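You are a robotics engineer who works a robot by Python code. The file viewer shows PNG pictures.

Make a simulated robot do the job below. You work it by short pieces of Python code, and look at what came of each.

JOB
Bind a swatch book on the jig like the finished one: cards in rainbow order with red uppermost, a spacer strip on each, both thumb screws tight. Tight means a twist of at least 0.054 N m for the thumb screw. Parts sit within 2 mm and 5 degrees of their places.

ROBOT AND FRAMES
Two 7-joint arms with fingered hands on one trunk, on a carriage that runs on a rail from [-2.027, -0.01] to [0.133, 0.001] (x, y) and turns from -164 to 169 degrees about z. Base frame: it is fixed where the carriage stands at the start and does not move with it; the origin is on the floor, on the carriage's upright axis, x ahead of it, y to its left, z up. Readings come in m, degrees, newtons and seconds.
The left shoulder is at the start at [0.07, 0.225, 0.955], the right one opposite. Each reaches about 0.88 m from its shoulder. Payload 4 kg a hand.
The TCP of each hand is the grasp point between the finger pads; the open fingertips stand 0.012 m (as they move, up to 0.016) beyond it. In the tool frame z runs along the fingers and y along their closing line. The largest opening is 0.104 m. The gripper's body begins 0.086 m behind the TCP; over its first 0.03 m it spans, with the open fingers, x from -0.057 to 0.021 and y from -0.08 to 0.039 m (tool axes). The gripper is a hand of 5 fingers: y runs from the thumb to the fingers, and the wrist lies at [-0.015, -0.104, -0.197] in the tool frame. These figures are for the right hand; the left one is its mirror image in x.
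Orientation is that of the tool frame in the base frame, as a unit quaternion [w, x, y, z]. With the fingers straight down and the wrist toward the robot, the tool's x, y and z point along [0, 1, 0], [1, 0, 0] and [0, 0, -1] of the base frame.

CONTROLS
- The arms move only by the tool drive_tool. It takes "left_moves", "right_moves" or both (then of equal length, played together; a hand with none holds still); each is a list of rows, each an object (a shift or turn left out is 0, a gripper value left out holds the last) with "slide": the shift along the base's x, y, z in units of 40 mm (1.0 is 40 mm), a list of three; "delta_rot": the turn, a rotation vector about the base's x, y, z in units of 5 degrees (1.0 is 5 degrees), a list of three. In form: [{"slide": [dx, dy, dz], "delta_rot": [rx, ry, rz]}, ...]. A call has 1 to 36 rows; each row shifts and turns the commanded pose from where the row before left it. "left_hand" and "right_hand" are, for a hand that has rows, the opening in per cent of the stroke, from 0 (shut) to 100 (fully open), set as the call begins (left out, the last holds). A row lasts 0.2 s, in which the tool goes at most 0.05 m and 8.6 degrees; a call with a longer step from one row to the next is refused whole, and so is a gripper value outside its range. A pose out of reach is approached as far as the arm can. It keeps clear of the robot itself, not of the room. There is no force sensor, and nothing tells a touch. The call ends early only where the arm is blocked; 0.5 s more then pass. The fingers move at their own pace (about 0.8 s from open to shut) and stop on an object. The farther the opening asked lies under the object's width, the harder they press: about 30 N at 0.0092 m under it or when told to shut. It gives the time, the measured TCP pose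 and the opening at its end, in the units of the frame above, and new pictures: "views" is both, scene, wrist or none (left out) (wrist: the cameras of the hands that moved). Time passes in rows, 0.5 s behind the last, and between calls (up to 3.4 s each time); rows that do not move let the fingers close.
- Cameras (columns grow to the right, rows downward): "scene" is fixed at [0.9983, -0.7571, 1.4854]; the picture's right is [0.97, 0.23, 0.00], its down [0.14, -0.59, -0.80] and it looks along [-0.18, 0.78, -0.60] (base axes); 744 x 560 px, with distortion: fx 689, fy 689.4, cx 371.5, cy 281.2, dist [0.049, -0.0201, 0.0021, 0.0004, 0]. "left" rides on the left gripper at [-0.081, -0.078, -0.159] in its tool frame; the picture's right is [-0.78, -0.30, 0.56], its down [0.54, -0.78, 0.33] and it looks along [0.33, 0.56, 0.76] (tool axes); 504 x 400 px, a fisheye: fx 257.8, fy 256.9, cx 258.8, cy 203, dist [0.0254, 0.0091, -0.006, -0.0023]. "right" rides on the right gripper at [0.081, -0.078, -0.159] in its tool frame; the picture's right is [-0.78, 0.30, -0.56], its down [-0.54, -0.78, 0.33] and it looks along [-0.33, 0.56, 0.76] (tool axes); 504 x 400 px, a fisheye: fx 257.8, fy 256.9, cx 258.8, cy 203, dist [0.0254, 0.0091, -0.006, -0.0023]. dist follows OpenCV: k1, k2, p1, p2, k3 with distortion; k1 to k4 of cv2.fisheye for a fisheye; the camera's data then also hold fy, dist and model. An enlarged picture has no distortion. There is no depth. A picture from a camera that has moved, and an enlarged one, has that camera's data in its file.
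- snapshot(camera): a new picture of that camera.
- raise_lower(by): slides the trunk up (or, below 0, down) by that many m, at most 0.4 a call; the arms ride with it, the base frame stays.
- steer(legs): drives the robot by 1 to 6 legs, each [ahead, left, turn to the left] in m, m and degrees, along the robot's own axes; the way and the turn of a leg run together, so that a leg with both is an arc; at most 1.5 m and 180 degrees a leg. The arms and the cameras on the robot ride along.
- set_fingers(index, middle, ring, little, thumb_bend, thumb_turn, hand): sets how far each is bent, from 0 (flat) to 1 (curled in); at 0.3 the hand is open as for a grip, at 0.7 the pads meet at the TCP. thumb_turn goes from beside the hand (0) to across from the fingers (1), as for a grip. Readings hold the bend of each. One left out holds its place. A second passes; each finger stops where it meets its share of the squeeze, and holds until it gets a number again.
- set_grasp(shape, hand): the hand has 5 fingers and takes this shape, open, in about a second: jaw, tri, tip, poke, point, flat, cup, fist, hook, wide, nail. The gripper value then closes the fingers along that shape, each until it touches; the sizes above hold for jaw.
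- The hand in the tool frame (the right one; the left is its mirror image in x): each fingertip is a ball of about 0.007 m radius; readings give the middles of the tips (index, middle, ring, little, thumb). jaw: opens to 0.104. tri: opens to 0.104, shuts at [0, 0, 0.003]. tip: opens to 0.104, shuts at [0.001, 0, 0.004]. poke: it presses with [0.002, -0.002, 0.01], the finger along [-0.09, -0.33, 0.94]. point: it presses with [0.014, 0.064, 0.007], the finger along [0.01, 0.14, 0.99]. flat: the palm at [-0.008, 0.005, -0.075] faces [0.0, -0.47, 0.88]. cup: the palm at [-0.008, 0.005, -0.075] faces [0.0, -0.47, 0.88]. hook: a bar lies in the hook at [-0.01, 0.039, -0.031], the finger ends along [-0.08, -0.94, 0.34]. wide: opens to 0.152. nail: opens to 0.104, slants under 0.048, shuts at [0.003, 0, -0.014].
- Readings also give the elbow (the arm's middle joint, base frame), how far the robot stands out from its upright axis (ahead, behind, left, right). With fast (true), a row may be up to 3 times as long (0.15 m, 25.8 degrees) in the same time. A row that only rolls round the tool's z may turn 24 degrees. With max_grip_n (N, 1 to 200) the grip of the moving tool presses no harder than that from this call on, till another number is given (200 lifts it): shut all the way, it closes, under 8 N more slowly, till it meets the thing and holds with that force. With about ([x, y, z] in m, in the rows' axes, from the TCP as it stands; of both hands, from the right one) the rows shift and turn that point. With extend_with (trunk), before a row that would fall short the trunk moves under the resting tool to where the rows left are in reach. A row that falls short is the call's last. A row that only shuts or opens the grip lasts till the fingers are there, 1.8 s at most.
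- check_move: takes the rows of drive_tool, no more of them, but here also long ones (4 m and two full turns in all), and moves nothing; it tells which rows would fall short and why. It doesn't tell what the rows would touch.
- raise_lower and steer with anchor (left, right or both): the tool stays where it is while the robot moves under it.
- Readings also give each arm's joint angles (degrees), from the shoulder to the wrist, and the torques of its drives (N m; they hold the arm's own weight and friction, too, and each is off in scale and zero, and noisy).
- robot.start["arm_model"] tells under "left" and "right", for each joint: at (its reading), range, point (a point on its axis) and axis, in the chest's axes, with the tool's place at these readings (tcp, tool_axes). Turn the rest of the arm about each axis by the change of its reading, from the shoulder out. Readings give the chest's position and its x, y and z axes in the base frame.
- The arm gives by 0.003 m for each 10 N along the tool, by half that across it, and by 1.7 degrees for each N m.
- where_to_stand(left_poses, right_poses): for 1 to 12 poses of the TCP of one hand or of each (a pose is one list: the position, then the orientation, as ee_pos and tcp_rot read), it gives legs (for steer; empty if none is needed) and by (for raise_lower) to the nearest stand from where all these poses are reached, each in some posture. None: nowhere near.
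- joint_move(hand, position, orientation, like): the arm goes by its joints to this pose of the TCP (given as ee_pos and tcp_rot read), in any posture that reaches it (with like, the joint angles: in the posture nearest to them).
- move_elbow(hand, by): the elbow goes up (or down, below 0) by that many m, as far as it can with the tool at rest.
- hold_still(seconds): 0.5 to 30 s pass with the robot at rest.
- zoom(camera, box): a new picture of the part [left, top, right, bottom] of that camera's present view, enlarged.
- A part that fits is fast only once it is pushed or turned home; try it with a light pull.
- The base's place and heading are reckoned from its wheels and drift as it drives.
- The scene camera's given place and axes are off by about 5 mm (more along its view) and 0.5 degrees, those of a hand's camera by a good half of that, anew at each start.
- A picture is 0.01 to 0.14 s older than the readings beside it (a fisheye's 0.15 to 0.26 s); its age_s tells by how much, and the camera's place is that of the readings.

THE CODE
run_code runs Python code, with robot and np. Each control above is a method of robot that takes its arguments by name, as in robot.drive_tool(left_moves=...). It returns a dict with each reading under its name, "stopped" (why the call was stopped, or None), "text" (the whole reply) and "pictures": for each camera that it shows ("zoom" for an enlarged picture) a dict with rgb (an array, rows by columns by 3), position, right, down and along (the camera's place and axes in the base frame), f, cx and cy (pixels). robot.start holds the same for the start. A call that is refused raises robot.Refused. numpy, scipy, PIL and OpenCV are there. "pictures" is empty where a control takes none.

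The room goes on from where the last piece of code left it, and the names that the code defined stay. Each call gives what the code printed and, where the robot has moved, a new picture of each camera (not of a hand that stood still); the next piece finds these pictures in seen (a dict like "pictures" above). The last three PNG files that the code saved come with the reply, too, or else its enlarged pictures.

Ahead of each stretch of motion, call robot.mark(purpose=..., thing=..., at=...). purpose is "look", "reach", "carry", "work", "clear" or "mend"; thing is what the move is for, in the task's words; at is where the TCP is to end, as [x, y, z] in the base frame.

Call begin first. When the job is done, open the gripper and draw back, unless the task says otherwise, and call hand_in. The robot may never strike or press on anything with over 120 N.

Request:
begin()

```text
The code runs in /workdir/runs/start0.
clock: 0.0
left_ee_pos: [0.4301, 0.2804, 1.0612]
left_tcp_rot: [0.0, 0.707, 0.708, 0.0]
left_width: 0.1034
left_shape: jaw
left_bend: [0.3, 0.3, 0.3, 0.3, 0.3, 0.97]
left_fingertips: [[-0.0061, 0.0572, 0.0035], [0.0111, 0.059, 0.0036], [0.0281, 0.0597, -0.0003], [0.0427, 0.0578, -0.019], [-0.0002, -0.0597, 0.0019]]
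left_joint angles: [2.1, 128.8, 34.7, 112.1, 117.1, -73.0, 40.8]
left_joint torques: [5.33, 5.88, 3.95, -3.82, -0.36, 0.56, -0.01]
left_elbow: [0.0806, 0.4826, 1.1793]
right_ee_pos: [0.5706, -0.2017, 1.0681]
right_tcp_rot: [0.0, 0.707, 0.707, -0.001]
right_width: 0.1038
right_shape: jaw
right_bend: [0.3, 0.3, 0.3, 0.3, 0.3, 0.97]
right_fingertips: [[0.0057, 0.0587, 0.0032], [-0.0111, 0.06, 0.0044], [-0.0285, 0.0589, 0.0004], [-0.0428, 0.0565, -0.0192], [-0.0007, -0.0589, 0.0025]]
right_joint angles: [109.2, 37.7, -61.3, 87.8, -105.3, 106.5, -135.7]
right_joint torques: [18.11, -4.61, 5.07, -0.36, -0.57, -0.08, 0.23]
right_elbow: [0.328, -0.4187, 1.0531]
trunk travel left (down, up): [-0.45, 0.49]
robot x, y, heading: [0.0022, 0.0008, 0.2]
stands out: [0.647, 2.247, 0.564, 0.499]
chest position: [-0.0004, 0.0018, 0.9552]
chest axes: [[1.0, 0.0, 0.0], [0.0, 1.0, 0.0], [0.0, 0.0, 1.0]]
at 0 s; pictures: scene, right, left
```

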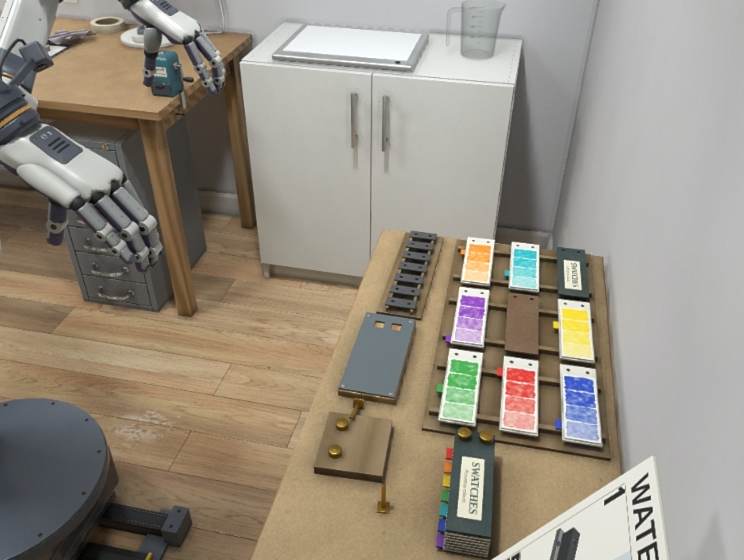

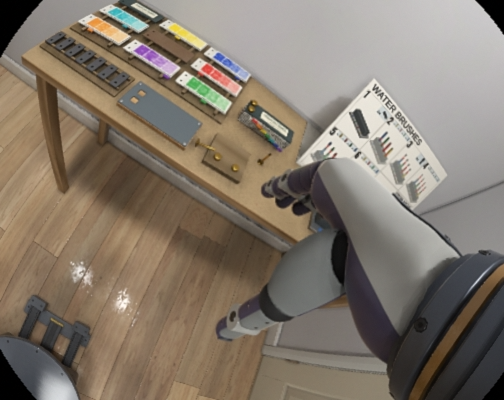

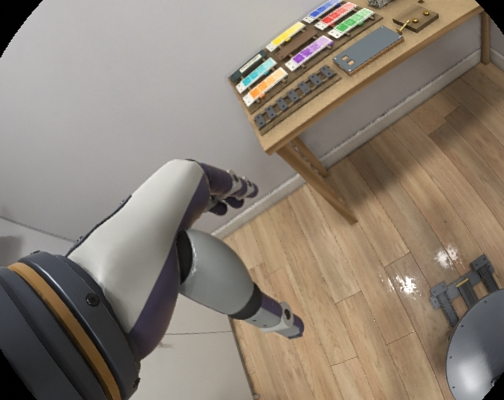

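```python
from PIL import Image
import json
print(robot.start.keys())
for k,v in robot.start.items():
    if k not in('pictures','text'): print(k,v)
for c,p in robot.start['pictures'].items():
    print(c,{k:v for k,v in p.items() if k!='rgb'})
Z={}
for n,b in dict(a=[300,370,440,530],b=[320,290,440,420],c=[370,220,470,330]).items():
    r=robot.zoom(camera='scene',box=b); Z[n]=r['pictures']['zoom']
    print({k:v for k,v in Z[n].items() if k!='rgb'},Z[n]['rgb'].shape)
    Image.fromarray(Z[n]['rgb']).save(n+'.png')
```

```text
dict_keys(['stopped', 'text', 'clock', 'left_ee_pos', 'left_tcp_rot', 'left_width', 'left_shape', 'left_bend', 'left_fingertips', 'left_joint angles', 'left_joint torques', 'left_elbow', 'right_ee_pos', 'right_tcp_rot', 'right_width', 'right_shape', 'right_bend', 'right_fingertips', 'right_joint angles', 'right_joint torques', 'right_elbow', 'trunk travel left (down, up)', 'robot x, y, heading', 'stands out', 'chest position', 'chest axes', 'pictures', 'arm_model'])
stopped None
clock 0.0
left_ee_pos [0.4301, 0.2804, 1.0612]
left_tcp_rot [0.0, 0.707, 0.708, 0.0]
left_width 0.1034
left_shape jaw
left_bend [0.3, 0.3, 0.3, 0.3, 0.3, 0.97]
left_fingertips [[-0.0061, 0.0572, 0.0035], [0.0111, 0.059, 0.0036], [0.0281, 0.0597, -0.0003], [0.0427, 0.0578, -0.019], [-0.0002, -0.0597, 0.0019]]
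left_joint angles [2.1, 128.8, 34.7, 112.1, 117.1, -73.0, 40.8]
left_joint torques [5.33, 5.88, 3.95, -3.82, -0.36, 0.56, -0.01]
left_elbow [0.0806, 0.4826, 1.1793]
right_ee_pos [0.5706, -0.2017, 1.0681]
right_tcp_rot [0.0, 0.707, 0.707, -0.001]
right_width 0.1038
right_shape jaw
right_bend [0.3, 0.3, 0.3, 0.3, 0.3, 0.97]
right_fingertips [[0.0057, 0.0587, 0.0032], [-0.0111, 0.06, 0.0044], [-0.0285, 0.0589, 0.0004], [-0.0428, 0.0565, -0.0192], [-0.0007, -0.0589, 0.0025]]
right_joint angles [109.2, 37.7, -61.3, 87.8, -105.3, 106.5, -135.7]
right_joint torques [18.11, -4.61, 5.07, -0.36, -0.57, -0.08, 0.23]
right_elbow [0.328, -0.4187, 1.0531]
trunk travel left (down, up) [-0.45, 0.49]
robot x, y, heading [0.0022, 0.0008, 0.2]
stands out [0.647, 2.247, 0.564, 0.499]
chest position [-0.0004, 0.0018, 0.9552]
chest axes [[1.0, 0.0, 0.0], [0.0, 1.0, 0.0], [0.0, 0.0, 1.0]]
arm_model {'left': {'at': [2.11, 128.77, 34.72, 112.1, 117.09, -73.05, 40.77], 'range': [[-66.0, 170.0], [-23.0, 147.0], [-147.0, 147.0], [2.0, 144.0], [-164.0, 164.0], [-115.0, 115.0], [-172.0, 172.0]], 'point': [[0.07, 0.155, 0.0], [0.07, 0.225, 0.0], [0.0676, 0.3045, 0.0638], [0.0782, 0.4829, 0.2223], [0.1611, 0.4308, 0.2583], [0.3253, 0.2951, 0.3026], [0.3585, 0.2951, 0.2587]], 'axis': [[0.0, -1.0, 0.0], [0.9993, 0.0, 0.0369], [0.0231, -0.7796, -0.6258], [0.5928, 0.5147, -0.6194], [-0.7546, 0.6238, -0.2037], [-0.5206, -0.758, -0.393], [-0.6022, -0.0003, 0.7983]], 'slides': [False, False, False, False, False, False, False], 'tcp': [0.4299, 0.2801, 0.1054], 'tool_axes': [[-0.001, 1.0, -0.0004], [1.0, 0.001, 0.0005], [0.0005, -0.0004, -1.0]]}, 'right': {'at': [109.16, 37.68, -61.28, 87.8, -105.31, 106.46, -135.68], 'range': [[-66.0, 170.0], [-23.0, 147.0], [-147.0, 147.0], [2.0, 144.0], [-164.0, 164.0], [-115.0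, 115.0], [-172.0, 172.0]], 'point': [[0.07, -0.155, 0.0], [0.07, -0.225, 0.0], [0.1463, -0.2874, 0.0265], [0.3312, -0.4189, 0.1009], [0.3845, -0.3631, 0.1711], [0.4665, -0.2172, 0.3102], [0.4996, -0.2172, 0.2663]], 'axis': [[0.0, -1.0, 0.0], [0.3282, 0.0, -0.9446], [0.7476, -0.6112, 0.2597], [-0.5652, -0.3803, 0.7321], [0.3771, 0.6701, 0.6393], [-0.5584, 0.7152, -0.4203], [0.6018, 0.0004, -0.7987]], 'slides': [False, False, False, False, False, False, False], 'tcp': [0.5709, -0.2022, 0.1129], 'tool_axes': [[-0.0005, 1.0, 0.0002], [1.0, 0.0005, -0.0001], [-0.0001, 0.0002, -1.0]]}}
scene {'position': array([ 0.9983, -0.7571,  1.4854]), 'right': array([0.9738, 0.2274, 0.    ]), 'down': array([ 0.1369, -0.5862, -0.7985]), 'along': array([-0.1816,  0.7776, -0.6019]), 'f': 689.0, 'cx': 371.5, 'cy': 281.2, 'fy': 689.4, 'dist': array([ 0.049 , -0.0201,  0.0021,  0.0004,  0.    ]), 'model': 'radial', 'age_s': 0.044}
right {'position': array([ 0.4921, -0.1211,  1.2272]), 'right': array([ 0.297 , -0.7754,  0.5571]), 'down': array([-0.7762, -0.536 , -0.3322]), 'along': array([ 0.5562, -0.3338, -0.761 ]), 'f': 257.8, 'cx': 258.8, 'cy': 203.0, 'fy': 256.9, 'dist': array([ 0.0254,  0.0091, -0.006 , -0.0023]), 'model': 'fisheye', 'age_s': 0.19}
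left {'position': array([0.3516, 0.1992, 1.217 ]), 'right': array([-0.295 , -0.7773, -0.5556]), 'down': array([-0.7768,  0.5337, -0.3342]), 'along': array([ 0.5564,  0.333 , -0.7613]), 'f': 257.8, 'cx': 258.8, 'cy': 203.0, 'fy': 256.9, 'dist': array([ 0.0254,  0.0091, -0.006 , -0.0023]), 'model': 'fisheye', 'age_s': 0.183}
{'position': array([ 0.9983, -0.7571,  1.4854]), 'right': array([0.9738, 0.2274, 0.    ]), 'down': array([ 0.1369, -0.5862, -0.7985]), 'along': array([-0.1816,  0.7776, -0.6019]), 'f': 2460.7, 'cx': 377.3, 'cy': -316.4, 'age_s': 0.044} (564, 744, 3)
{'position': array([ 0.9983, -0.7571,  1.4854]), 'right': array([0.9738, 0.2274, 0.    ]), 'down': array([ 0.1369, -0.5862, -0.7985]), 'along': array([-0.1816,  0.7776, -0.6019]), 'f': 3003.0, 'cx': 335.0, 'cy': -38.2, 'age_s': 0.044} (564, 744, 3)
{'position': array([ 0.9983, -0.7571,  1.4854]), 'right': array([0.9738, 0.2274, 0.    ]), 'down': array([ 0.1369, -0.5862, -0.7985]), 'along': array([-0.1816,  0.7776, -0.6019]), 'f': 3537.1, 'cx': 123.1, 'cy': 314.2, 'age_s': 0.044} (564, 744, 3)
at 0 s; pictures: a.png, b.png, c.png
```

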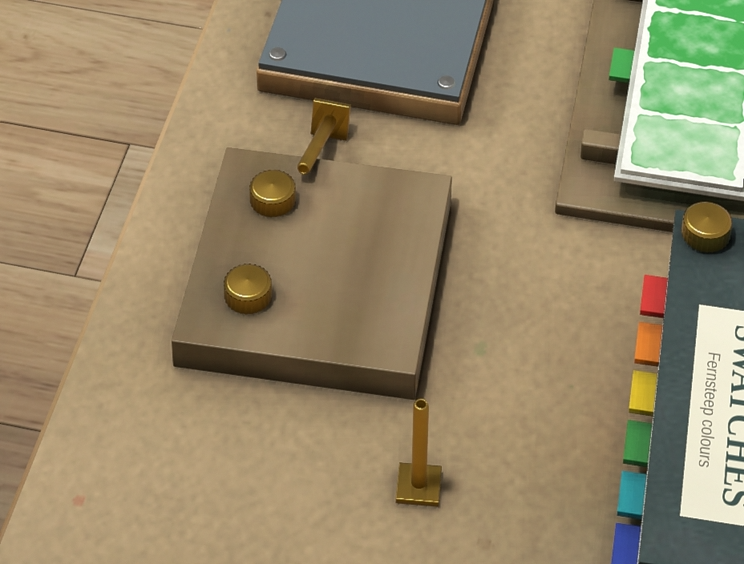

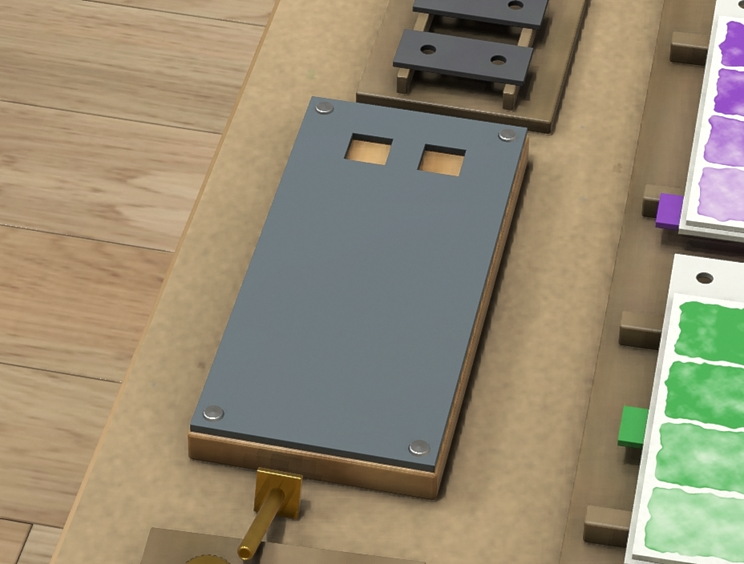

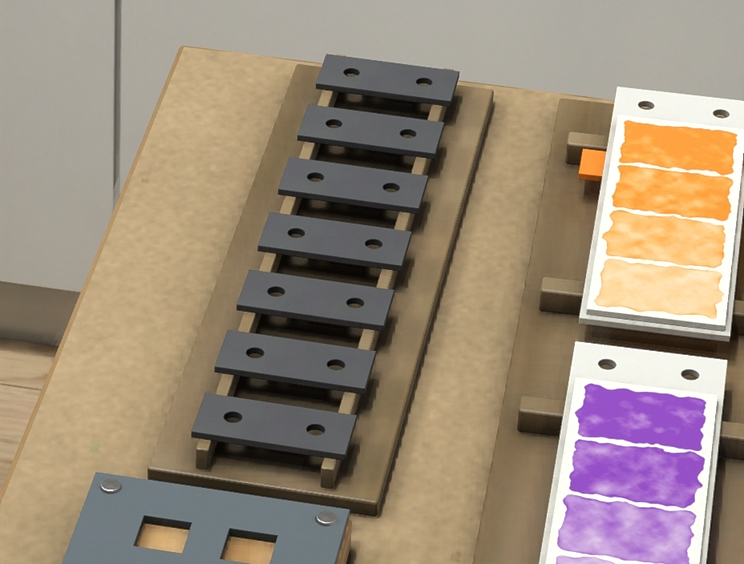

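```python
for n,b in dict(d=[420,420,520,560],e=[440,225,610,360],f=[420,335,620,470]).items():
    r=robot.zoom(camera='scene',box=b); Z[n]=r['pictures']['zoom']
    Image.fromarray(Z[n]['rgb']).save(n+'.png')
```

```text
at 0 s; pictures: d.png, e.png, f.png
```

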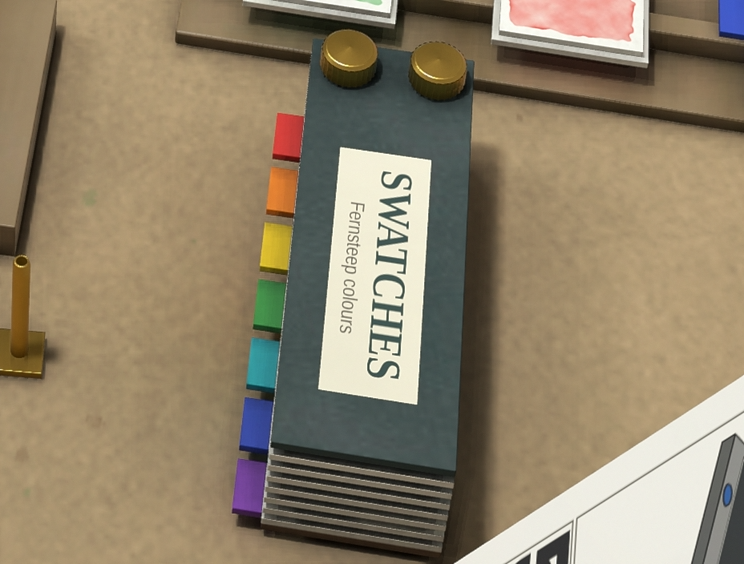

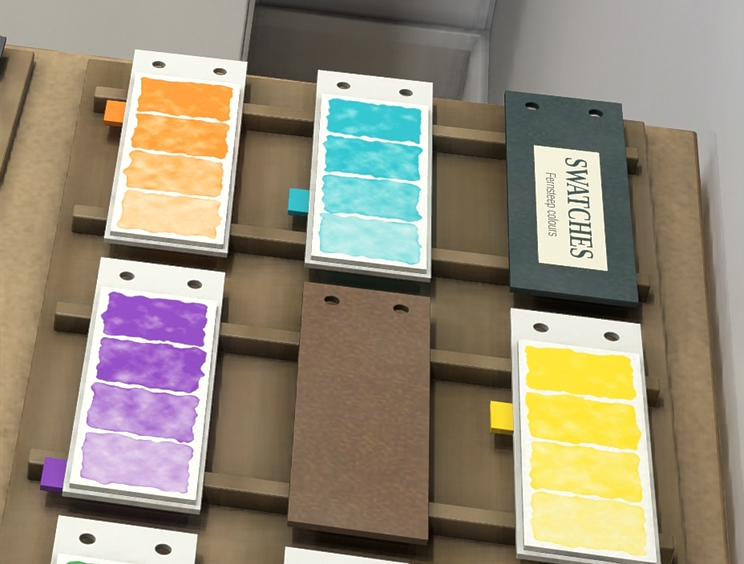

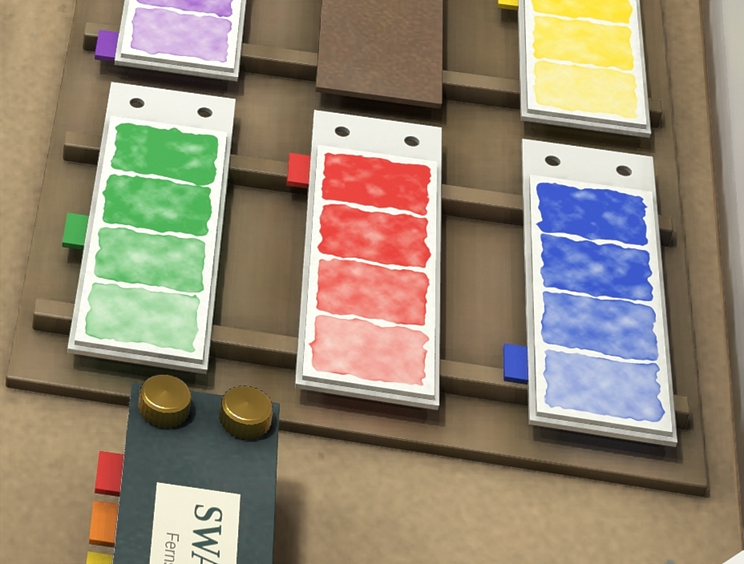

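```python
for n,(c,b) in dict(g=('right',[170,80,320,200]),h=('right',[20,0,220,150]),i=('left',[220,0,450,150])).items():
    r=robot.zoom(camera=c,box=b); Z[n]=r['pictures']['zoom']
    print({k:v for k,v in Z[n].items() if k!='rgb'},Z[n]['rgb'].shape)
    Image.fromarray(Z[n]['rgb']).save(n+'.png')
```

```text
{'position': array([ 0.4921, -0.1211,  1.2272]), 'right': array([ 0.297 , -0.7754,  0.5571]), 'down': array([-0.7762, -0.536 , -0.3322]), 'along': array([ 0.5562, -0.3338, -0.761 ]), 'f': 779.2, 'cx': 300.6, 'cy': 465.5, 'age_s': 0.19} (504, 504, 3)
{'position': array([ 0.4921, -0.1211,  1.2272]), 'right': array([ 0.297 , -0.7754,  0.5571]), 'down': array([-0.7762, -0.536 , -0.3322]), 'along': array([ 0.5562, -0.3338, -0.761 ]), 'f': 253.2, 'cx': 542.6, 'cy': 542.6, 'age_s': 0.19} (504, 504, 3)
{'position': array([0.3516, 0.1992, 1.217 ]), 'right': array([-0.295 , -0.7773, -0.5556]), 'down': array([-0.7768,  0.5337, -0.3342]), 'along': array([ 0.5564,  0.333 , -0.7613]), 'f': 361.4, 'cx': 68.0, 'cy': 521.9, 'age_s': 0.183} (504, 504, 3)
at 0 s; pictures: g.png, h.png, i.png
```

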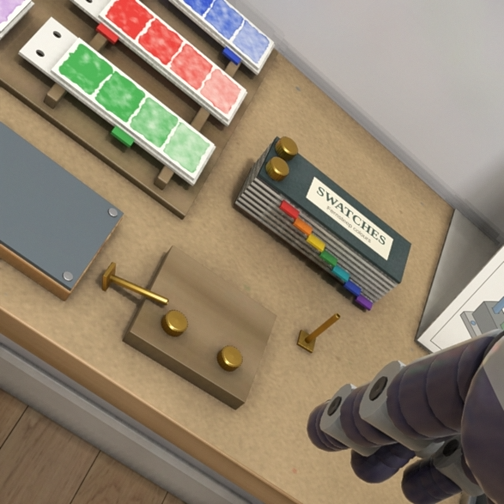

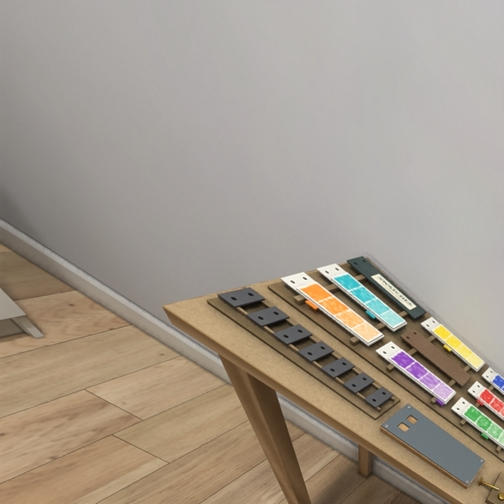

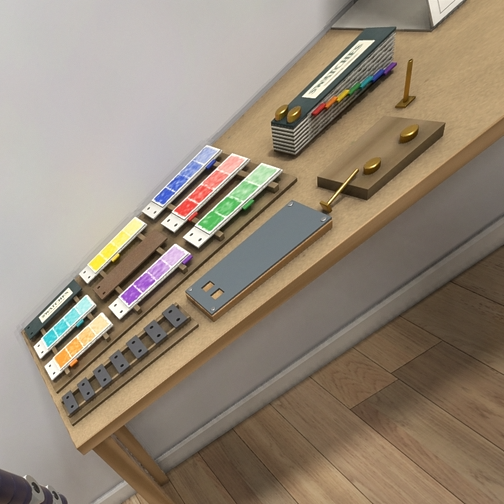

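```python
import cv2, pickle
def zoom(cam,box,name=None,save=True):
    r=robot.zoom(camera=cam,box=[int(v) for v in box]); p=r['pictures']['zoom']
    if name:
        Z[name]=p
        if save: Image.fromarray(p['rgb']).save(name+'.png')
    return p
def ray(p,u,v):
    fx=p['f']; fy=p.get('fy',fx)
    m=p.get('model')
    if m is None:
        x,y=(u-p['cx'])/fx,(v-p['cy'])/fy
    else:
        K=np.array([[fx,0,p['cx']],[0,fy,p['cy']],[0,0,1.]])
        pt=np.array([[[u,v]]],float)
        if m=='fisheye': x,y=cv2.fisheye.undistortPoints(pt,K,np.array(p['dist'],float))[0,0]
        else: x,y=cv2.undistortPoints(pt,K,np.array(p['dist'],float))[0,0]
    d=x*np.array(p['right'])+y*np.array(p['down'])+np.array(p['along'])
    return np.array(p['position'],float),d/np.linalg.norm(d)
def proj(p,X):
    X=np.atleast_2d(np.array(X,float))-np.array(p['position'])
    R=np.array([p['right'],p['down'],p['along']])
    c=X@R.T
    fx=p['f']; fy=p.get('fy',fx); m=p.get('model')
    K=np.array([[fx,0,p['cx']],[0,fy,p['cy']],[0,0,1.]])
    if m is None: uv=np.c_[c[:,0]/c[:,2]*fx+p['cx'],c[:,1]/c[:,2]*fy+p['cy']]
    elif m=='fisheye': uv=cv2.fisheye.projectPoints(c[None],np.zeros(3),np.zeros(3),K,np.array(p['dist'],float))[0][0]
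    else: uv=cv2.projectPoints(c,np.zeros(3),np.zeros(3),K,np.array(p['dist'],float))[0][:,0]
    return uv
def onz(p,u,v,z):
    o,d=ray(p,u,v); return o+d*(z-o[2])/d[2]
def tri(obs):
    A=np.zeros((3,3));b=np.zeros(3);rs=[]
    for p,u,v in obs:
        o,d=ray(p,u,v);M=np.eye(3)-np.outer(d,d);A+=M;b+=M@o;rs.append((o,M))
    X=np.linalg.solve(A,b)
    return X,[round(float(np.linalg.norm(M@(X-o))),4) for o,M in rs]
np.set_printoptions(precision=4,suppress=True,linewidth=150)
zoom('scene',[315,385,405,465],'a1'); zoom('right',[185,120,265,190],'a2'); zoom('left',[370,0,450,70],'a3')
for n in ['a1','a2','a3']: print({k:v for k,v in Z[n].items() if k in('f','cx','cy')})
```

```text
{'f': 4906.6, 'cx': 453.4, 'cy': -737.2}
{'f': 1531.7, 'cx': 465.4, 'cy': 553.1}
{'f': 717.0, 'cx': -360.6, 'cy': 928.4}
at 0 s; pictures: a1.png, a2.png, a3.png
```

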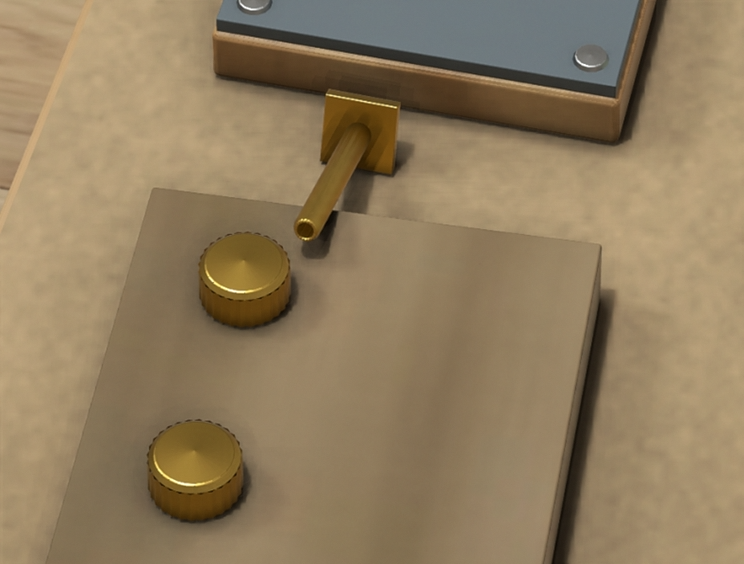

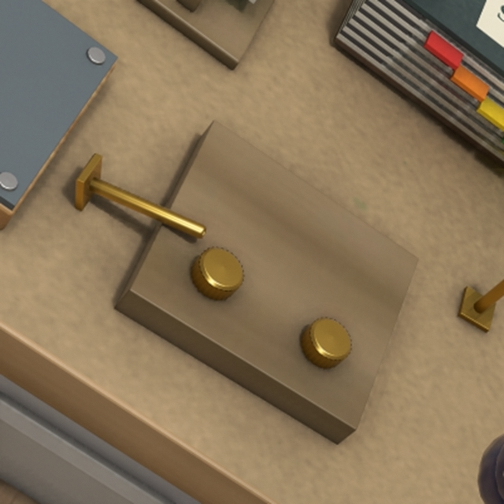

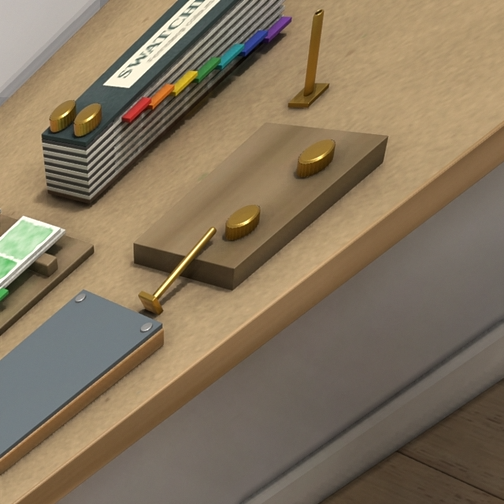

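```python
a1,a2,a3,a=Z['a1'],Z['a2'],Z['a3'],Z['a']
P={
'rivL':[(a1,254,2),(a2,8,181),(a3,146,327)],
'rivR':[(a1,590,57),(a2,96,55),(a3,81,298)],
'blk-+':[(a1,152,188),(a2,116,304),(a3,234,268)],
'blk++':[(a1,601,244),(a2,215,121),(a3,134,244)],
'blk+-':[(a,415,375),(a2,419,258),(a3,266,124)],
'blk--':[(a,173,342),(a2,356,430),(a3,388,137)],
'scr1':[(a1,245,262),(a2,219,270),(a3,241,218)],
'scr2':[(a1,196,452),(a2,328,340),(a3,315,154)],
'tipLean':[(a1,305,229),(a2,204,233),(a3,213,231)],
'tipStand':[(a,420.5,404),(Z['g'],338,316),(a3,319,12)],
'baseStand':[(a,419,483),(Z['g'],307,340),(a3,310,92)],
}
for k,o in P.items(): print(k,*tri(o))
```

```text
rivL [ 0.8138 -0.1111  0.8084] [0.0077, 0.0044, 0.0038]
rivR [ 0.8796 -0.1105  0.809 ] [0.008, 0.0049, 0.0034]
blk-+ [ 0.8055 -0.1599  0.8051] [0.0059, 0.0039, 0.006]
blk++ [ 0.8908 -0.155   0.807 ] [0.0073, 0.0042, 0.0032]
blk+- [ 0.8974 -0.2451  0.8077] [0.007, 0.0041, 0.0029]
blk-- [ 0.8141 -0.2512  0.807 ] [0.006, 0.0031, 0.003]
scr1 [ 0.8307 -0.1813  0.8146] [0.0067, 0.0033, 0.0037]
scr2 [ 0.8337 -0.2257  0.8148] [0.0062, 0.003, 0.0033]
tipLean [ 0.8394 -0.1707  0.8142] [0.007, 0.0038, 0.0034]
tipStand [ 0.906  -0.2787  0.8383] [0.0066, 0.0035, 0.0032]
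baseStand [ 0.9062 -0.279   0.7977] [0.0069, 0.0042, 0.0028]
at 0 s; pictures: none, as the robot has not moved
```

```python
S0=robot.start['pictures']['scene']
for n,uv in dict(orange=(478,262),cyan=(525,267),front=(573,273),violet=(470,318),back=(522,323),yellow=(576,330),green=(460,388),red=(519,396),blue=(580,404),sp1=(402,303),sp7=(423,236),jig=(380,352),book=(470,490)).items():
    print(n,onz(S0,*uv,0.815))
zoom('scene',[355,300,425,350],'j1'); zoom('scene',[378,262,448,322],'j2'); zoom('scene',[360,470,420,525],'j3')
```

```text
orange [0.9577 0.2017 0.815 ]
cyan [1.0349 0.2051 0.815 ]
front [1.1118 0.206  0.815 ]
violet [0.9616 0.0531 0.815 ]
back [1.0383 0.0594 0.815 ]
yellow [1.1161 0.0616 0.815 ]
green [ 0.9653 -0.095   0.815 ]
red [ 1.0427 -0.0915  0.815 ]
blue [ 1.1204 -0.0873  0.815 ]
sp1 [0.8549 0.0651 0.815 ]
sp7 [0.8546 0.2591 0.815 ]
jig [ 0.8458 -0.051   0.815 ]
book [ 0.9966 -0.2526  0.815 ]
at 0 s; pictures: j1.png, j2.png, j3.png
```

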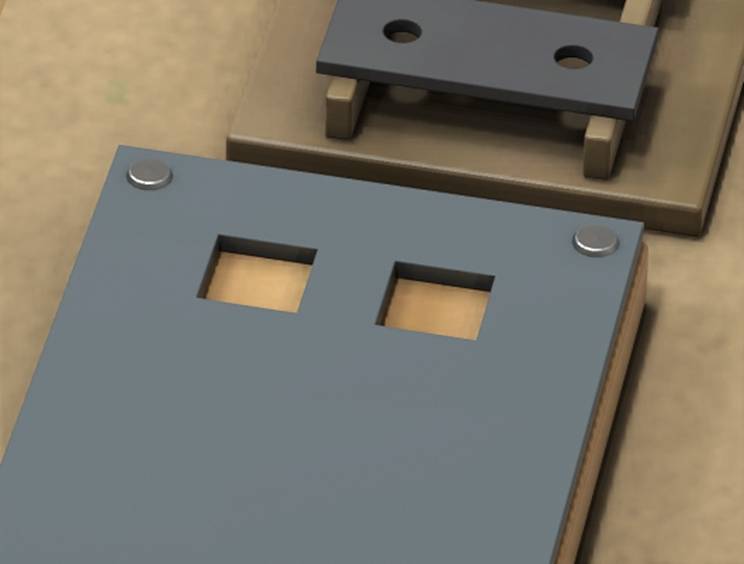

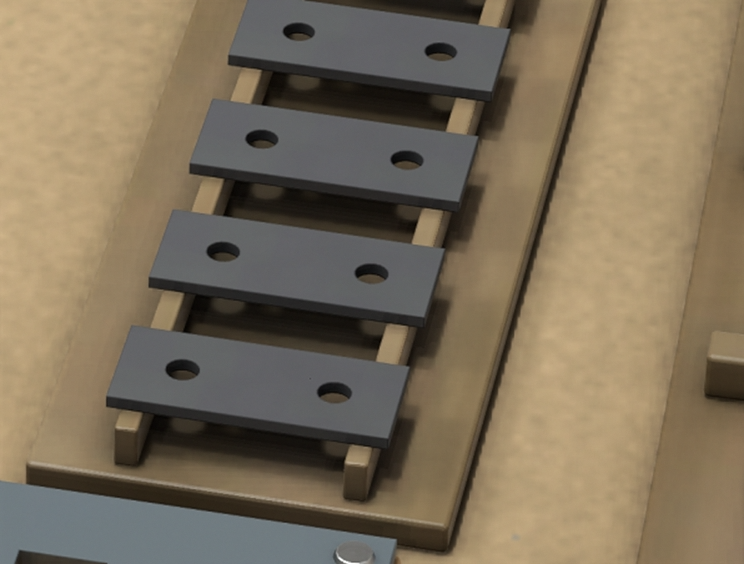

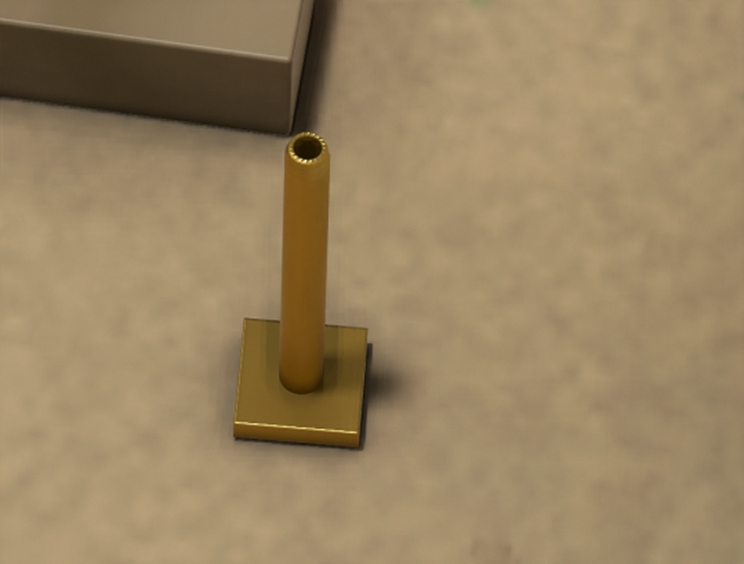

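```python
from scipy.spatial.transform import Rotation as Rot
from scipy.optimize import least_squares
j1,j2,j3=Z['j1'],Z['j2'],Z['j3']
def show(p,pts,z): 
    X=np.array([onz(p,u,v,z) for u,v in pts]); print(X, 'sides',np.linalg.norm(X-np.roll(X,1,0),axis=1)); return X
show(j1,[(218,234),(318,249),(297,313),(196,297)],0.809)
show(j1,[(395,261),(496,276),(477,340),(375,324)],0.809)
show(j1,[(402,31),(574,57)],0.812); show(j1,[(383,31),(421,31)],0.812)
show(j2,[(131,325),(409,367),(388,437),(107,394)],0.812)
show(j3,[(244,319),(367,328),(359,433),(235,423)],0.798); show(j3,[(280,372),(324,375)],0.798)
f=Z['f']; show(f,[(314,110),(442,127),(439,399),(296,380)],0.812); show(f,[(342,131),(412,141)],0.812)
q=[0,0.70711,0.70711,0]
for poses in ([[1.11,0.2,0.815]+q,[1.12,-0.09,0.815]+q,[0.845,0,0.85]+q,[0.83,-0.22,0.82]+q],[[1.12,-0.09,0.815]+q,[1.116,0.05,0.815]+q,[0.845,0,0.85]+q]):
    print(robot.where_to_stand(right_poses=poses)['text'])
```

```text
[[0.8226 0.022  0.809 ]
 [0.8372 0.022  0.809 ]
 [0.8372 0.0077 0.809 ]
 [0.8226 0.0079 0.809 ]] sides [0.0141 0.0146 0.0143 0.0146]
[[0.8484 0.0219 0.809 ]
 [0.863  0.022  0.809 ]
 [0.8631 0.0078 0.809 ]
 [0.8484 0.0079 0.809 ]] sides [0.014  0.0146 0.0141 0.0146]
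[[0.8394 0.0697 0.812 ]
 [0.8652 0.0694 0.812 ]] sides [0.0258 0.0258]
[[0.8367 0.069  0.812 ]
 [0.8422 0.0703 0.812 ]] sides [0.0056 0.0056]
[[0.8287 0.0794 0.812 ]
 [0.8761 0.0789 0.812 ]
 [0.8759 0.06   0.812 ]
 [0.8287 0.0605 0.812 ]] sides [0.0189 0.0473 0.0189 0.0472]
[[ 0.8941 -0.2795  0.798 ]
 [ 0.9078 -0.2775  0.798 ]
 [ 0.9097 -0.2909  0.798 ]
 [ 0.8961 -0.2928  0.798 ]] sides [0.0135 0.0138 0.0136 0.0137]
[[ 0.8995 -0.2853  0.798 ]
 [ 0.9044 -0.2845  0.798 ]] sides [0.0049 0.0049]
[[ 1.0177 -0.0156  0.812 ]
 [ 1.0653 -0.014   0.812 ]
 [ 1.0696 -0.1481  0.812 ]
 [ 1.0222 -0.1507  0.812 ]] sides [0.1352 0.0476 0.1341 0.0475]
[[ 1.0289 -0.0248  0.812 ]
 [ 1.0547 -0.0243  0.812 ]] sides [0.0259 0.0259]
legs: None
by: None
legs: None
by: None
at 0 s; pictures: scene
```

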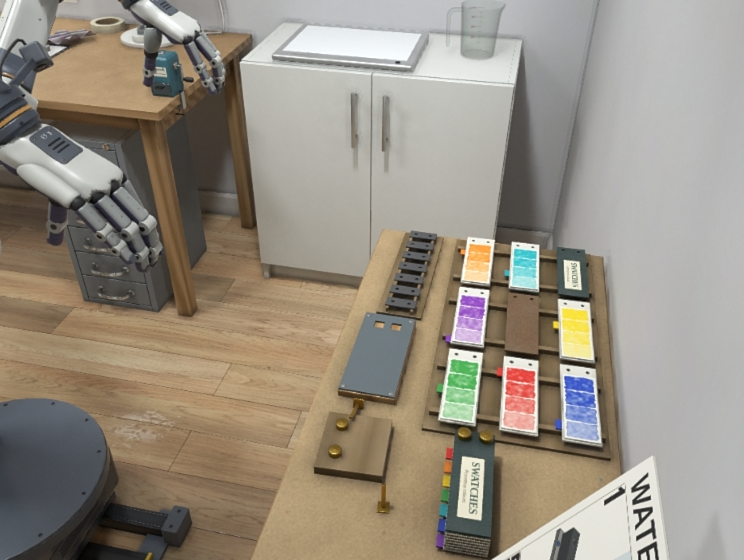

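```python
AM=robot.start['arm_model']
def Rv(v): return Rot.from_rotvec(np.array(v,float)).as_matrix()
def Rx(d): return Rv([np.radians(d),0,0])
def Ry(d): return Rv([0,np.radians(d),0])
def Rz(d): return Rv([0,0,np.radians(d)])
def q2R(q): return Rot.from_quat([q[1],q[2],q[3],q[0]]).as_matrix()
def R2q(R):
    q=Rot.from_matrix(R).as_quat(); return [float(q[3]),float(q[0]),float(q[1]),float(q[2])]
RD=np.array([[0,1,0],[1,0,0],[0,0,-1.]]).T
def fk(side,q):
    m=AM[side]; R=np.eye(3); t=np.zeros(3); pts=[]
    for i in range(7):
        a=np.array(m['axis'][i]);a/=np.linalg.norm(a);p=np.array(m['point'][i])
        pts.append(R@p+t)
        Ri=Rv(a*np.radians(q[i]-m['at'][i]))
        t=R@(p-Ri@p)+t; R=R@Ri
    return R@np.array(m['tcp'])+t,R@np.array(m['tool_axes']).T,np.array(pts)
for e in [87.8,40,20,10,2]:
    q=list(AM['right']['at']);q[3]=e;p,R,pts=fk('right',q);print(e,np.linalg.norm(pts[5]-pts[1]),R.T@(pts[5]-p))
print(robot.start['right_joint angles'])
for th in [30,45,60,72,80]:
    sh=np.array([0.133,0,0])+Rz(th)@np.array([0.07,-0.225,0])
    out=[]
    for X in [(1.112,0.2),(1.116,0.06),(1.12,-0.09),(1.035,0.2),(0.845,0.0),(0.83,-0.22)]:
        out.append([round(float(np.linalg.norm((np.array([*X,0])+Ry(-t)@RD@np.array([-0.015,-0.104,-0.197])-sh)[:2])),3) for t in (0,10,20)])
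    print(th,sh[:2],out)
```

```text
87.8 0.5034849848803835 [-0.0149 -0.1044 -0.1973]
40 0.6339109764924186 [-0.0149 -0.1044 -0.1973]
20 0.656925457392239 [-0.0149 -0.1044 -0.1973]
10 0.6609748541830391 [-0.0149 -0.1044 -0.1973]
2 0.6605959825446455 [-0.0149 -0.1044 -0.1973]
[109.2, 37.7, -61.3, 87.8, -105.3, 106.5, -135.7]
30 [ 0.3061 -0.1599] [[0.782, 0.753, 0.728], [0.735, 0.704, 0.677], [0.712, 0.679, 0.651], [0.714, 0.685, 0.661], [0.458, 0.428, 0.401], [0.427, 0.394, 0.367]]
45 [ 0.3416 -0.1096] [[0.729, 0.699, 0.673], [0.688, 0.656, 0.629], [0.674, 0.642, 0.613], [0.659, 0.63, 0.605], [0.41, 0.379, 0.351], [0.404, 0.373, 0.347]]
60 [ 0.3629 -0.0519] [[0.687, 0.657, 0.63], [0.656, 0.624, 0.596], [0.655, 0.623, 0.594], [0.616, 0.586, 0.56], [0.38, 0.347, 0.319], [0.407, 0.378, 0.353]]
72 [ 0.3686 -0.003 ] [[0.666, 0.635, 0.608], [0.645, 0.613, 0.584], [0.655, 0.623, 0.595], [0.593, 0.562, 0.535], [0.373, 0.34, 0.312], [0.426, 0.399, 0.376]]
80 [0.3667 0.0299] [[0.66, 0.628, 0.601], [0.645, 0.613, 0.584], [0.663, 0.631, 0.603], [0.585, 0.554, 0.527], [0.377, 0.345, 0.316], [0.446, 0.421, 0.399]]
at 0 s; pictures: none, as the robot has not moved
```

```python
zoom('right',[50,15,150,110],'r1'); zoom('right',[130,30,230,130],'r2'); zoom('left',[225,40,320,135],'l1')
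```

```text
at 0 s; pictures: r1.png, r2.png, l1.png
```

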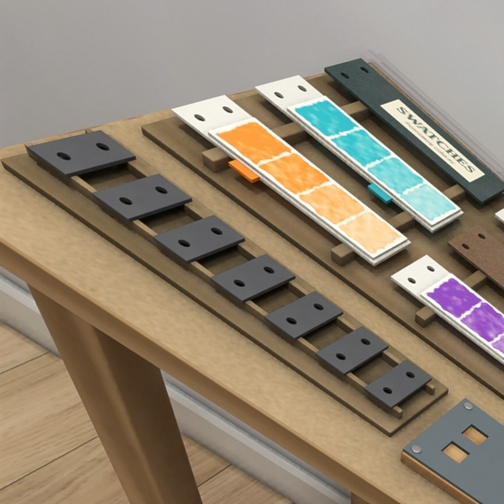

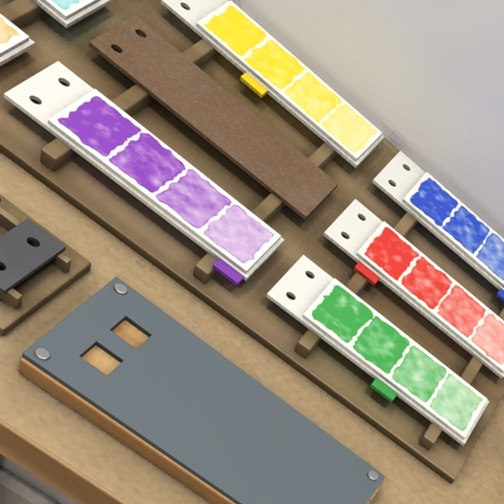

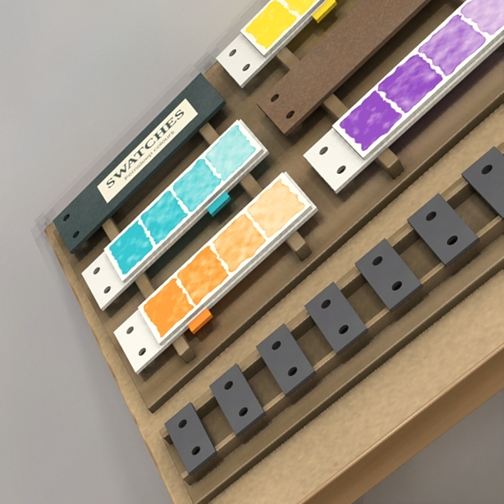

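```python
for x in (1.10,1.08,1.06,1.04):
    poses=[[x,0.19,0.815]+q_ for q_ in [R2q(RD)]]+[[x,-0.09,0.815]+R2q(RD),[0.845,0,0.85]+R2q(RD),[0.83,-0.22,0.82]+R2q(RD)]
    print(x,robot.where_to_stand(right_poses=poses)['text'])
```

```text
1.1 legs: None
by: None
1.08 legs: None
by: None
1.06 legs: [[0.1336, 0.0007, 0.0], [0.0, 0.0, 90.0]]
by: 0.0
1.04 legs: [[0.1336, 0.0007, 0.0], [0.0, 0.0, 60.0]]
by: 0.0
at 0 s; pictures: scene
```

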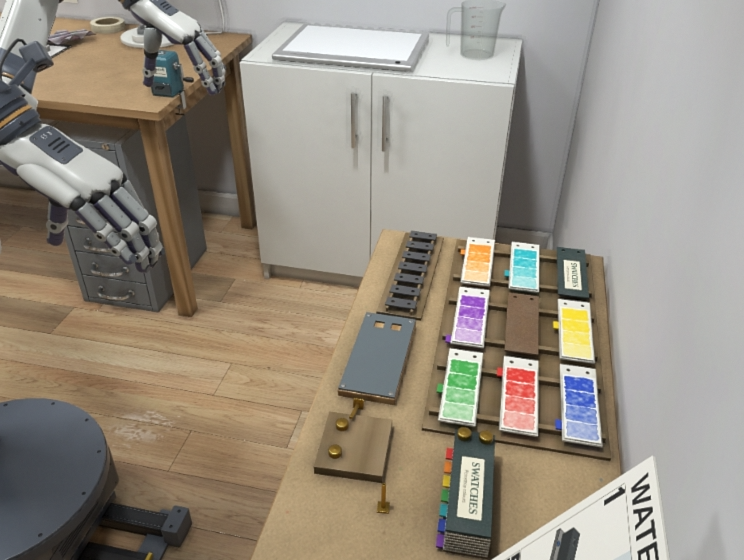

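```python
e,f,c,r1,r2,l1=[Z[k] for k in('e','f','c','r1','r2','l1')]
OB={k:list(v) for k,v in P.items()}
def add(p,d):
    for k,v in d.items():
        for s,uv in zip('LR',v): OB.setdefault(k+s,[]).append((p,*uv))
add(e,dict(orange=[(158,64),(220,71)],cyan=[(343,85),(405,92)],front=[(531,106),(595,113)],violet=[(127,275),(194,284)],back=[(331,300),(400,308)],yellow=[(540,327),(611,336)]))
add(f,dict(green=[(137,103),(204,112)],red=[(342,131),(412,141)],blue=[(552,161),(624,171)]))
add(c,dict(sp7=[(351,72),(423,81)],sp6=[(334,124),(408,133)],sp5=[(315,177),(391,187)],sp4=[(296,233),(373,244)],sp3=[(275,291),(355,302)],sp2=[(254,352),(336,365)],sp1=[(233,416),(315,429)]))
add(r1,dict(sp7=[(63,156),(93,147)],sp6=[(126,200),(155,189)],sp5=[(185,243),(213,231)],sp4=[(241,283),(267,270)],sp3=[(292,320),(317,307)],sp2=[(340,356),(365,342)],sp1=[(387,390),(410,375)],orange=[(200,118),(226,110)],cyan=[(277,93),(300,86)],front=[(344,73),(365,67)]))
add(r2,dict(violet=[(35,99),(63,82)],back=[(116,48),(140,33)],green=[(291,295),(309,274)],red=[(345,235),(361,217)],blue=[(393,183),(407,167)],rivF=[(42,353),(121,288)]))
add(l1,dict(sp7=[(196,450),(184,424)],sp6=[(242,411),(229,385)],sp5=[(292,371),(277,345)],sp4=[(343,329),(326,303)],sp3=[(397,285),(378,259)],sp2=[(452,241),(431,215)],orange=[(142,351),(131,330)],cyan=[(108,290),(99,271)],front=[(75,234),(66,217)],violet=[(337,171),(323,152)],back=[(289,114),(276,97)],yellow=[(245,67),(233,52)]))
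add(j1,dict(rivF=[(149,173),(595,239)]))
def camid(p):
    return int(np.argmin([np.linalg.norm(np.array(p['position'])-robot.start['pictures'][c]['position']) for c in('scene','right','left')]))
def corr(p,d):
    q=dict(p); R=Rv(d[3:]); q['position']=np.array(p['position'])+d[:3]
    for k in('right','down','along'): q[k]=R@np.array(p[k])
    return q
keys=[k for k in OB if len(OB[k])>1]
X0=np.array([tri(OB[k])[0] for k in keys])
def res(x):
    D=x[:18].reshape(3,6); X=x[18:].reshape(-1,3); r=[]
    for k,Xk in zip(keys,X):
        for p,u,v in OB[k]:
            r+=list((proj(corr(p,D[camid(p)]),Xk)[0]-[u,v])/1.0)
    sig=np.array([[.005]*3+[np.radians(.5)]*3,[.003]*3+[np.radians(.3)]*3,[.003]*3+[np.radians(.3)]*3])
    r+=list((D/sig).ravel())
    for grp in (['orange','cyan','violet','yellow','green','red','blue'],['sp%d'%i for i in range(1,8)],['riv','rivF']):
        z=np.array([X[keys.index(g+s)][2] for g in grp for s in 'LR']); r+=list((z-z.mean())/0.0003)
    return np.array(r)
s=least_squares(res,np.r_[np.zeros(18),X0.ravel()],loss='soft_l1',x_scale=0.001)
D0=s.x[:18].reshape(3,6); print(D0[:,:3],np.degrees(D0[:,3:]),np.sqrt(np.mean(s.fun**2)))
W0=dict(zip(keys,s.x[18:].reshape(-1,3)))
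for k in keys: print(k,W0[k])
```

```text
[[ 0.      0.0005  0.0045]
 [ 0.0013  0.0012 -0.0029]
 [-0.0013 -0.0014  0.0009]] [[ 0.5674 -0.0911  0.0663]
 [ 0.0584  0.1408 -0.2129]
 [ 0.0528  0.1648  0.0378]] 1.1302312336696576
rivL [ 0.8093 -0.1075  0.8138]
rivR [ 0.8752 -0.107   0.8138]
blk-+ [ 0.8018 -0.1544  0.809 ]
blk++ [ 0.8865 -0.151   0.8118]
blk+- [ 0.893  -0.2403  0.8116]
blk-- [ 0.8097 -0.2459  0.8114]
scr1 [ 0.8262 -0.1769  0.8194]
scr2 [ 0.8293 -0.2207  0.8194]
tipLean [ 0.8348 -0.1665  0.8192]
tipStand [ 0.9016 -0.2737  0.8415]
baseStand [ 0.9018 -0.2743  0.8014]
orangeL [0.9416 0.2938 0.8152]
orangeR [0.9675 0.295  0.8151]
cyanL [1.0194 0.297  0.8151]
cyanR [1.0452 0.2978 0.8151]
frontL [1.0973 0.2991 0.8157]
frontR [1.1234 0.2996 0.8158]
violetL [0.9467 0.1427 0.8151]
violetR [0.9724 0.1431 0.815 ]
backL [1.0244 0.1443 0.8158]
backR [1.0501 0.1447 0.816 ]
yellowL [1.1024 0.1469 0.8152]
yellowR [1.1284 0.1472 0.8152]
greenL [ 0.9517 -0.0106  0.8152]
greenR [ 0.9773 -0.0095  0.8151]
redL [ 1.0295 -0.0082  0.8151]
redR [ 1.0556 -0.0074  0.8151]
blueL [ 1.1074 -0.0065  0.8152]
blueR [ 1.1336 -0.0056  0.8151]
sp7L [0.8377 0.2918 0.8147]
sp7R [0.863  0.2923 0.8146]
sp6L [0.838  0.2581 0.8147]
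sp6R [0.8635 0.2586 0.8147]
sp5L [0.8377 0.2242 0.8147]
sp5R [0.8634 0.2244 0.8147]
sp4L [0.8377 0.1903 0.8147]
sp4R [0.8634 0.1904 0.8147]
sp3L [0.8373 0.1565 0.8148]
sp3R [0.8634 0.1564 0.8148]
sp2L [0.8371 0.1231 0.8147]
sp2R [0.8635 0.1225 0.8147]
sp1L [0.8373 0.0892 0.8147]
sp1R [0.8631 0.0888 0.8147]
rivFL [0.808  0.0484 0.8139]
rivFR [0.8741 0.0486 0.8139]
at 0 s; pictures: none, as the robot has not moved
```

```python
RNG=np.array(AM['right']['range'])
def ik(p,R,stand,q0,side='right',w=0.02):
    x,th,h=stand; Rc=Rz(th); pc=Rc.T@(np.array(p)-[x,0,h]); Rr=Rc.T@R
    mid=RNG.mean(1); half=(RNG[:,1]-RNG[:,0])/2
    def rs(q):
        pp,RR,_=fk(side,q)
        return np.r_[(pp-pc)*1000,np.degrees(Rot.from_matrix(RR@Rr.T).as_rotvec())*3,((q-mid)/half)**4*w*10]
    s=least_squares(rs,np.clip(q0,RNG[:,0]+.1,RNG[:,1]-.1),bounds=(RNG[:,0],RNG[:,1]),max_nfev=80)
    el=Rc@fk(side,s.x)[2][3]+[x,0,h]
    return s.x,np.linalg.norm(s.fun[:6]),el
q0=np.array(AM['right']['at'])
tests={'jig':([0.842,0.03,0.86],RD),'jigcard':([0.842,-0.02,0.82],RD),'sp7':([0.85,0.292,0.82],RD),'green':([0.966,-0.05,0.82],RD),'cyan':([1.034,0.25,0.82],RD),
'front':([1.092,0.24,0.82],RD),'blue':([1.10,-0.06,0.82],RD),'post':([0.90,-0.274,0.84],RD),'scr':([0.83,-0.22,0.82],RD),'lean':([0.84,-0.145,0.82],Rx(20)@RD),'leanput':([0.83,0.03,0.84],Rx(-50)@RD)}
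for stand in [(0.133,78,1.0),(0.133,30,1.0)]:
    print(stand)
    for k,(p,R) in tests.items():
        q,er,el=ik(p,R,stand,q0); print('  ',k,np.round(q),round(er,1),el.round(2))
```

```text
(0.133, 78, 1.0)
   jig [  85.  136.  -78.  118. -116.   78. -117.] 0.0 [ 0.57 -0.25  1.02]
   jigcard [  83.  143.  -86.  118. -117.   66. -120.] 0.0 [ 0.53 -0.28  1.03]
   sp7 [  52.   92.  -51.  100. -125.   89.  -94.] 0.0 [ 0.7  -0.04  1.01]
   green [  58.  132.  -86.   88.  -96.   42. -132.] 0.0 [ 0.59 -0.21  1.11]
   cyan [  89.   84.  -86.   56. -121.   70. -126.] 0.0 [0.71 0.   1.  ]
   front [  95.   72.  -95.   25. -110.   60. -143.] 0.0 [0.7  0.08 1.01]
   blue [  71.  106.  -82.   39.  -87.   51. -166.] 0.0 [ 0.68 -0.12  1.03]
   post [ 106.  147.  -73.   80. -115.   78. -172.] 16.4 [ 0.51 -0.28  0.93]
   scr [ 132.  147.  -67.   99. -135.  104. -172.] 30.3 [ 0.52 -0.23  0.82]
   lean [ 149.  147.  -65.  102. -131.  106. -172.] 5.0 [ 0.53 -0.16  0.77]
   leanput [  25.  119.  -53.  115. -119.   98. -108.] 0.0 [ 0.65 -0.09  1.14]
(0.133, 30, 1.0)
   jig [  97.   54.  -90.   97. -120.   84. -107.] 0.0 [ 0.62 -0.28  1.03]
   jigcard [  93.   63.  -91.  101. -123.   79. -108.] 0.0 [ 0.6  -0.33  1.01]
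   sp7 [  96.    8. -101.   48. -115.   75. -105.] 0.0 [ 0.61 -0.01  1.03]
   green [  87.   54.  -83.   70. -121.   69. -130.] 0.0 [ 0.62 -0.28  0.99]
   cyan [  89.    1.  -82.    7. -124.   49. -135.] 51.6 [0.6  0.02 1.  ]
   front [  88.    4.  -81.    7. -127.   40. -135.] 84.1 [0.6  0.   0.99]
   blue [  90.   26.  -74.    7. -115.   50. -166.] 22.3 [ 0.64 -0.12  1.  ]
   post [  84.   86.  -77.   87. -110.   65. -146.] 0.0 [ 0.51 -0.43  1.  ]
   scr [  51.   92.  -49.  107. -116.   66. -129.] 0.0 [ 0.49 -0.45  1.01]
   lean [  57.   89.  -57.  105. -108.   53. -122.] 0.0 [ 0.5  -0.44  1.  ]
   leanput [ 106.   26. -120.   79. -120.  105. -120.] 0.0 [ 0.64 -0.12  1.08]
at 0 s; pictures: none, as the robot has not moved
```

```python
Sc=corr(S0,D0[0])
print('desk leg foot',onz(Sc,187,315,0),'desk top corner z=.75',onz(Sc,160,113,.75),onz(Sc,252,35,.75))
print('sharpener',onz(Sc,166,92,.76),'lamp',onz(Sc,140,38,.76))
print('cabinet',onz(Sc,265,277,0),onz(Sc,240,62,.8))
print('table corner',onz(Sc,383,229,.8),onz(Sc,253,558,.8),onz(Sc,607,250,.8))
Rc_=corr(robot.start['pictures']['right'],D0[1])
print('poster top corner',tri([(Sc,653,457),(Rc_,374,79)]))
print('poster foot',onz(Rc_,297,163,.8),onz(Rc_,307,128,.8))
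zoom('scene',[0,0,260,200],'k1'); zoom('right',[200,130,400,350],'k2')
```

```text
desk leg foot [-0.022  0.873  0.   ] desk top corner z=.75 [0.0511 0.8218 0.75  ] [0.044  1.5146 0.75  ]
sharpener [0.0118 0.939  0.76  ] lamp [-0.2904  1.3571  0.76  ]
cabinet [0.1582 1.1409 0.    ] [0.1667 1.1133 0.8   ]
table corner [0.7709 0.3179 0.8   ] [ 0.7778 -0.3683  0.8   ] [1.1755 0.3426 0.8   ]
poster top corner (array([ 1.1305, -0.3648,  1.0621]), [0.0007, 0.0007])
poster foot [ 0.981  -0.3688  0.8   ] [ 1.1412 -0.3682  0.8   ]
at 0 s; pictures: k1.png, k2.png
```

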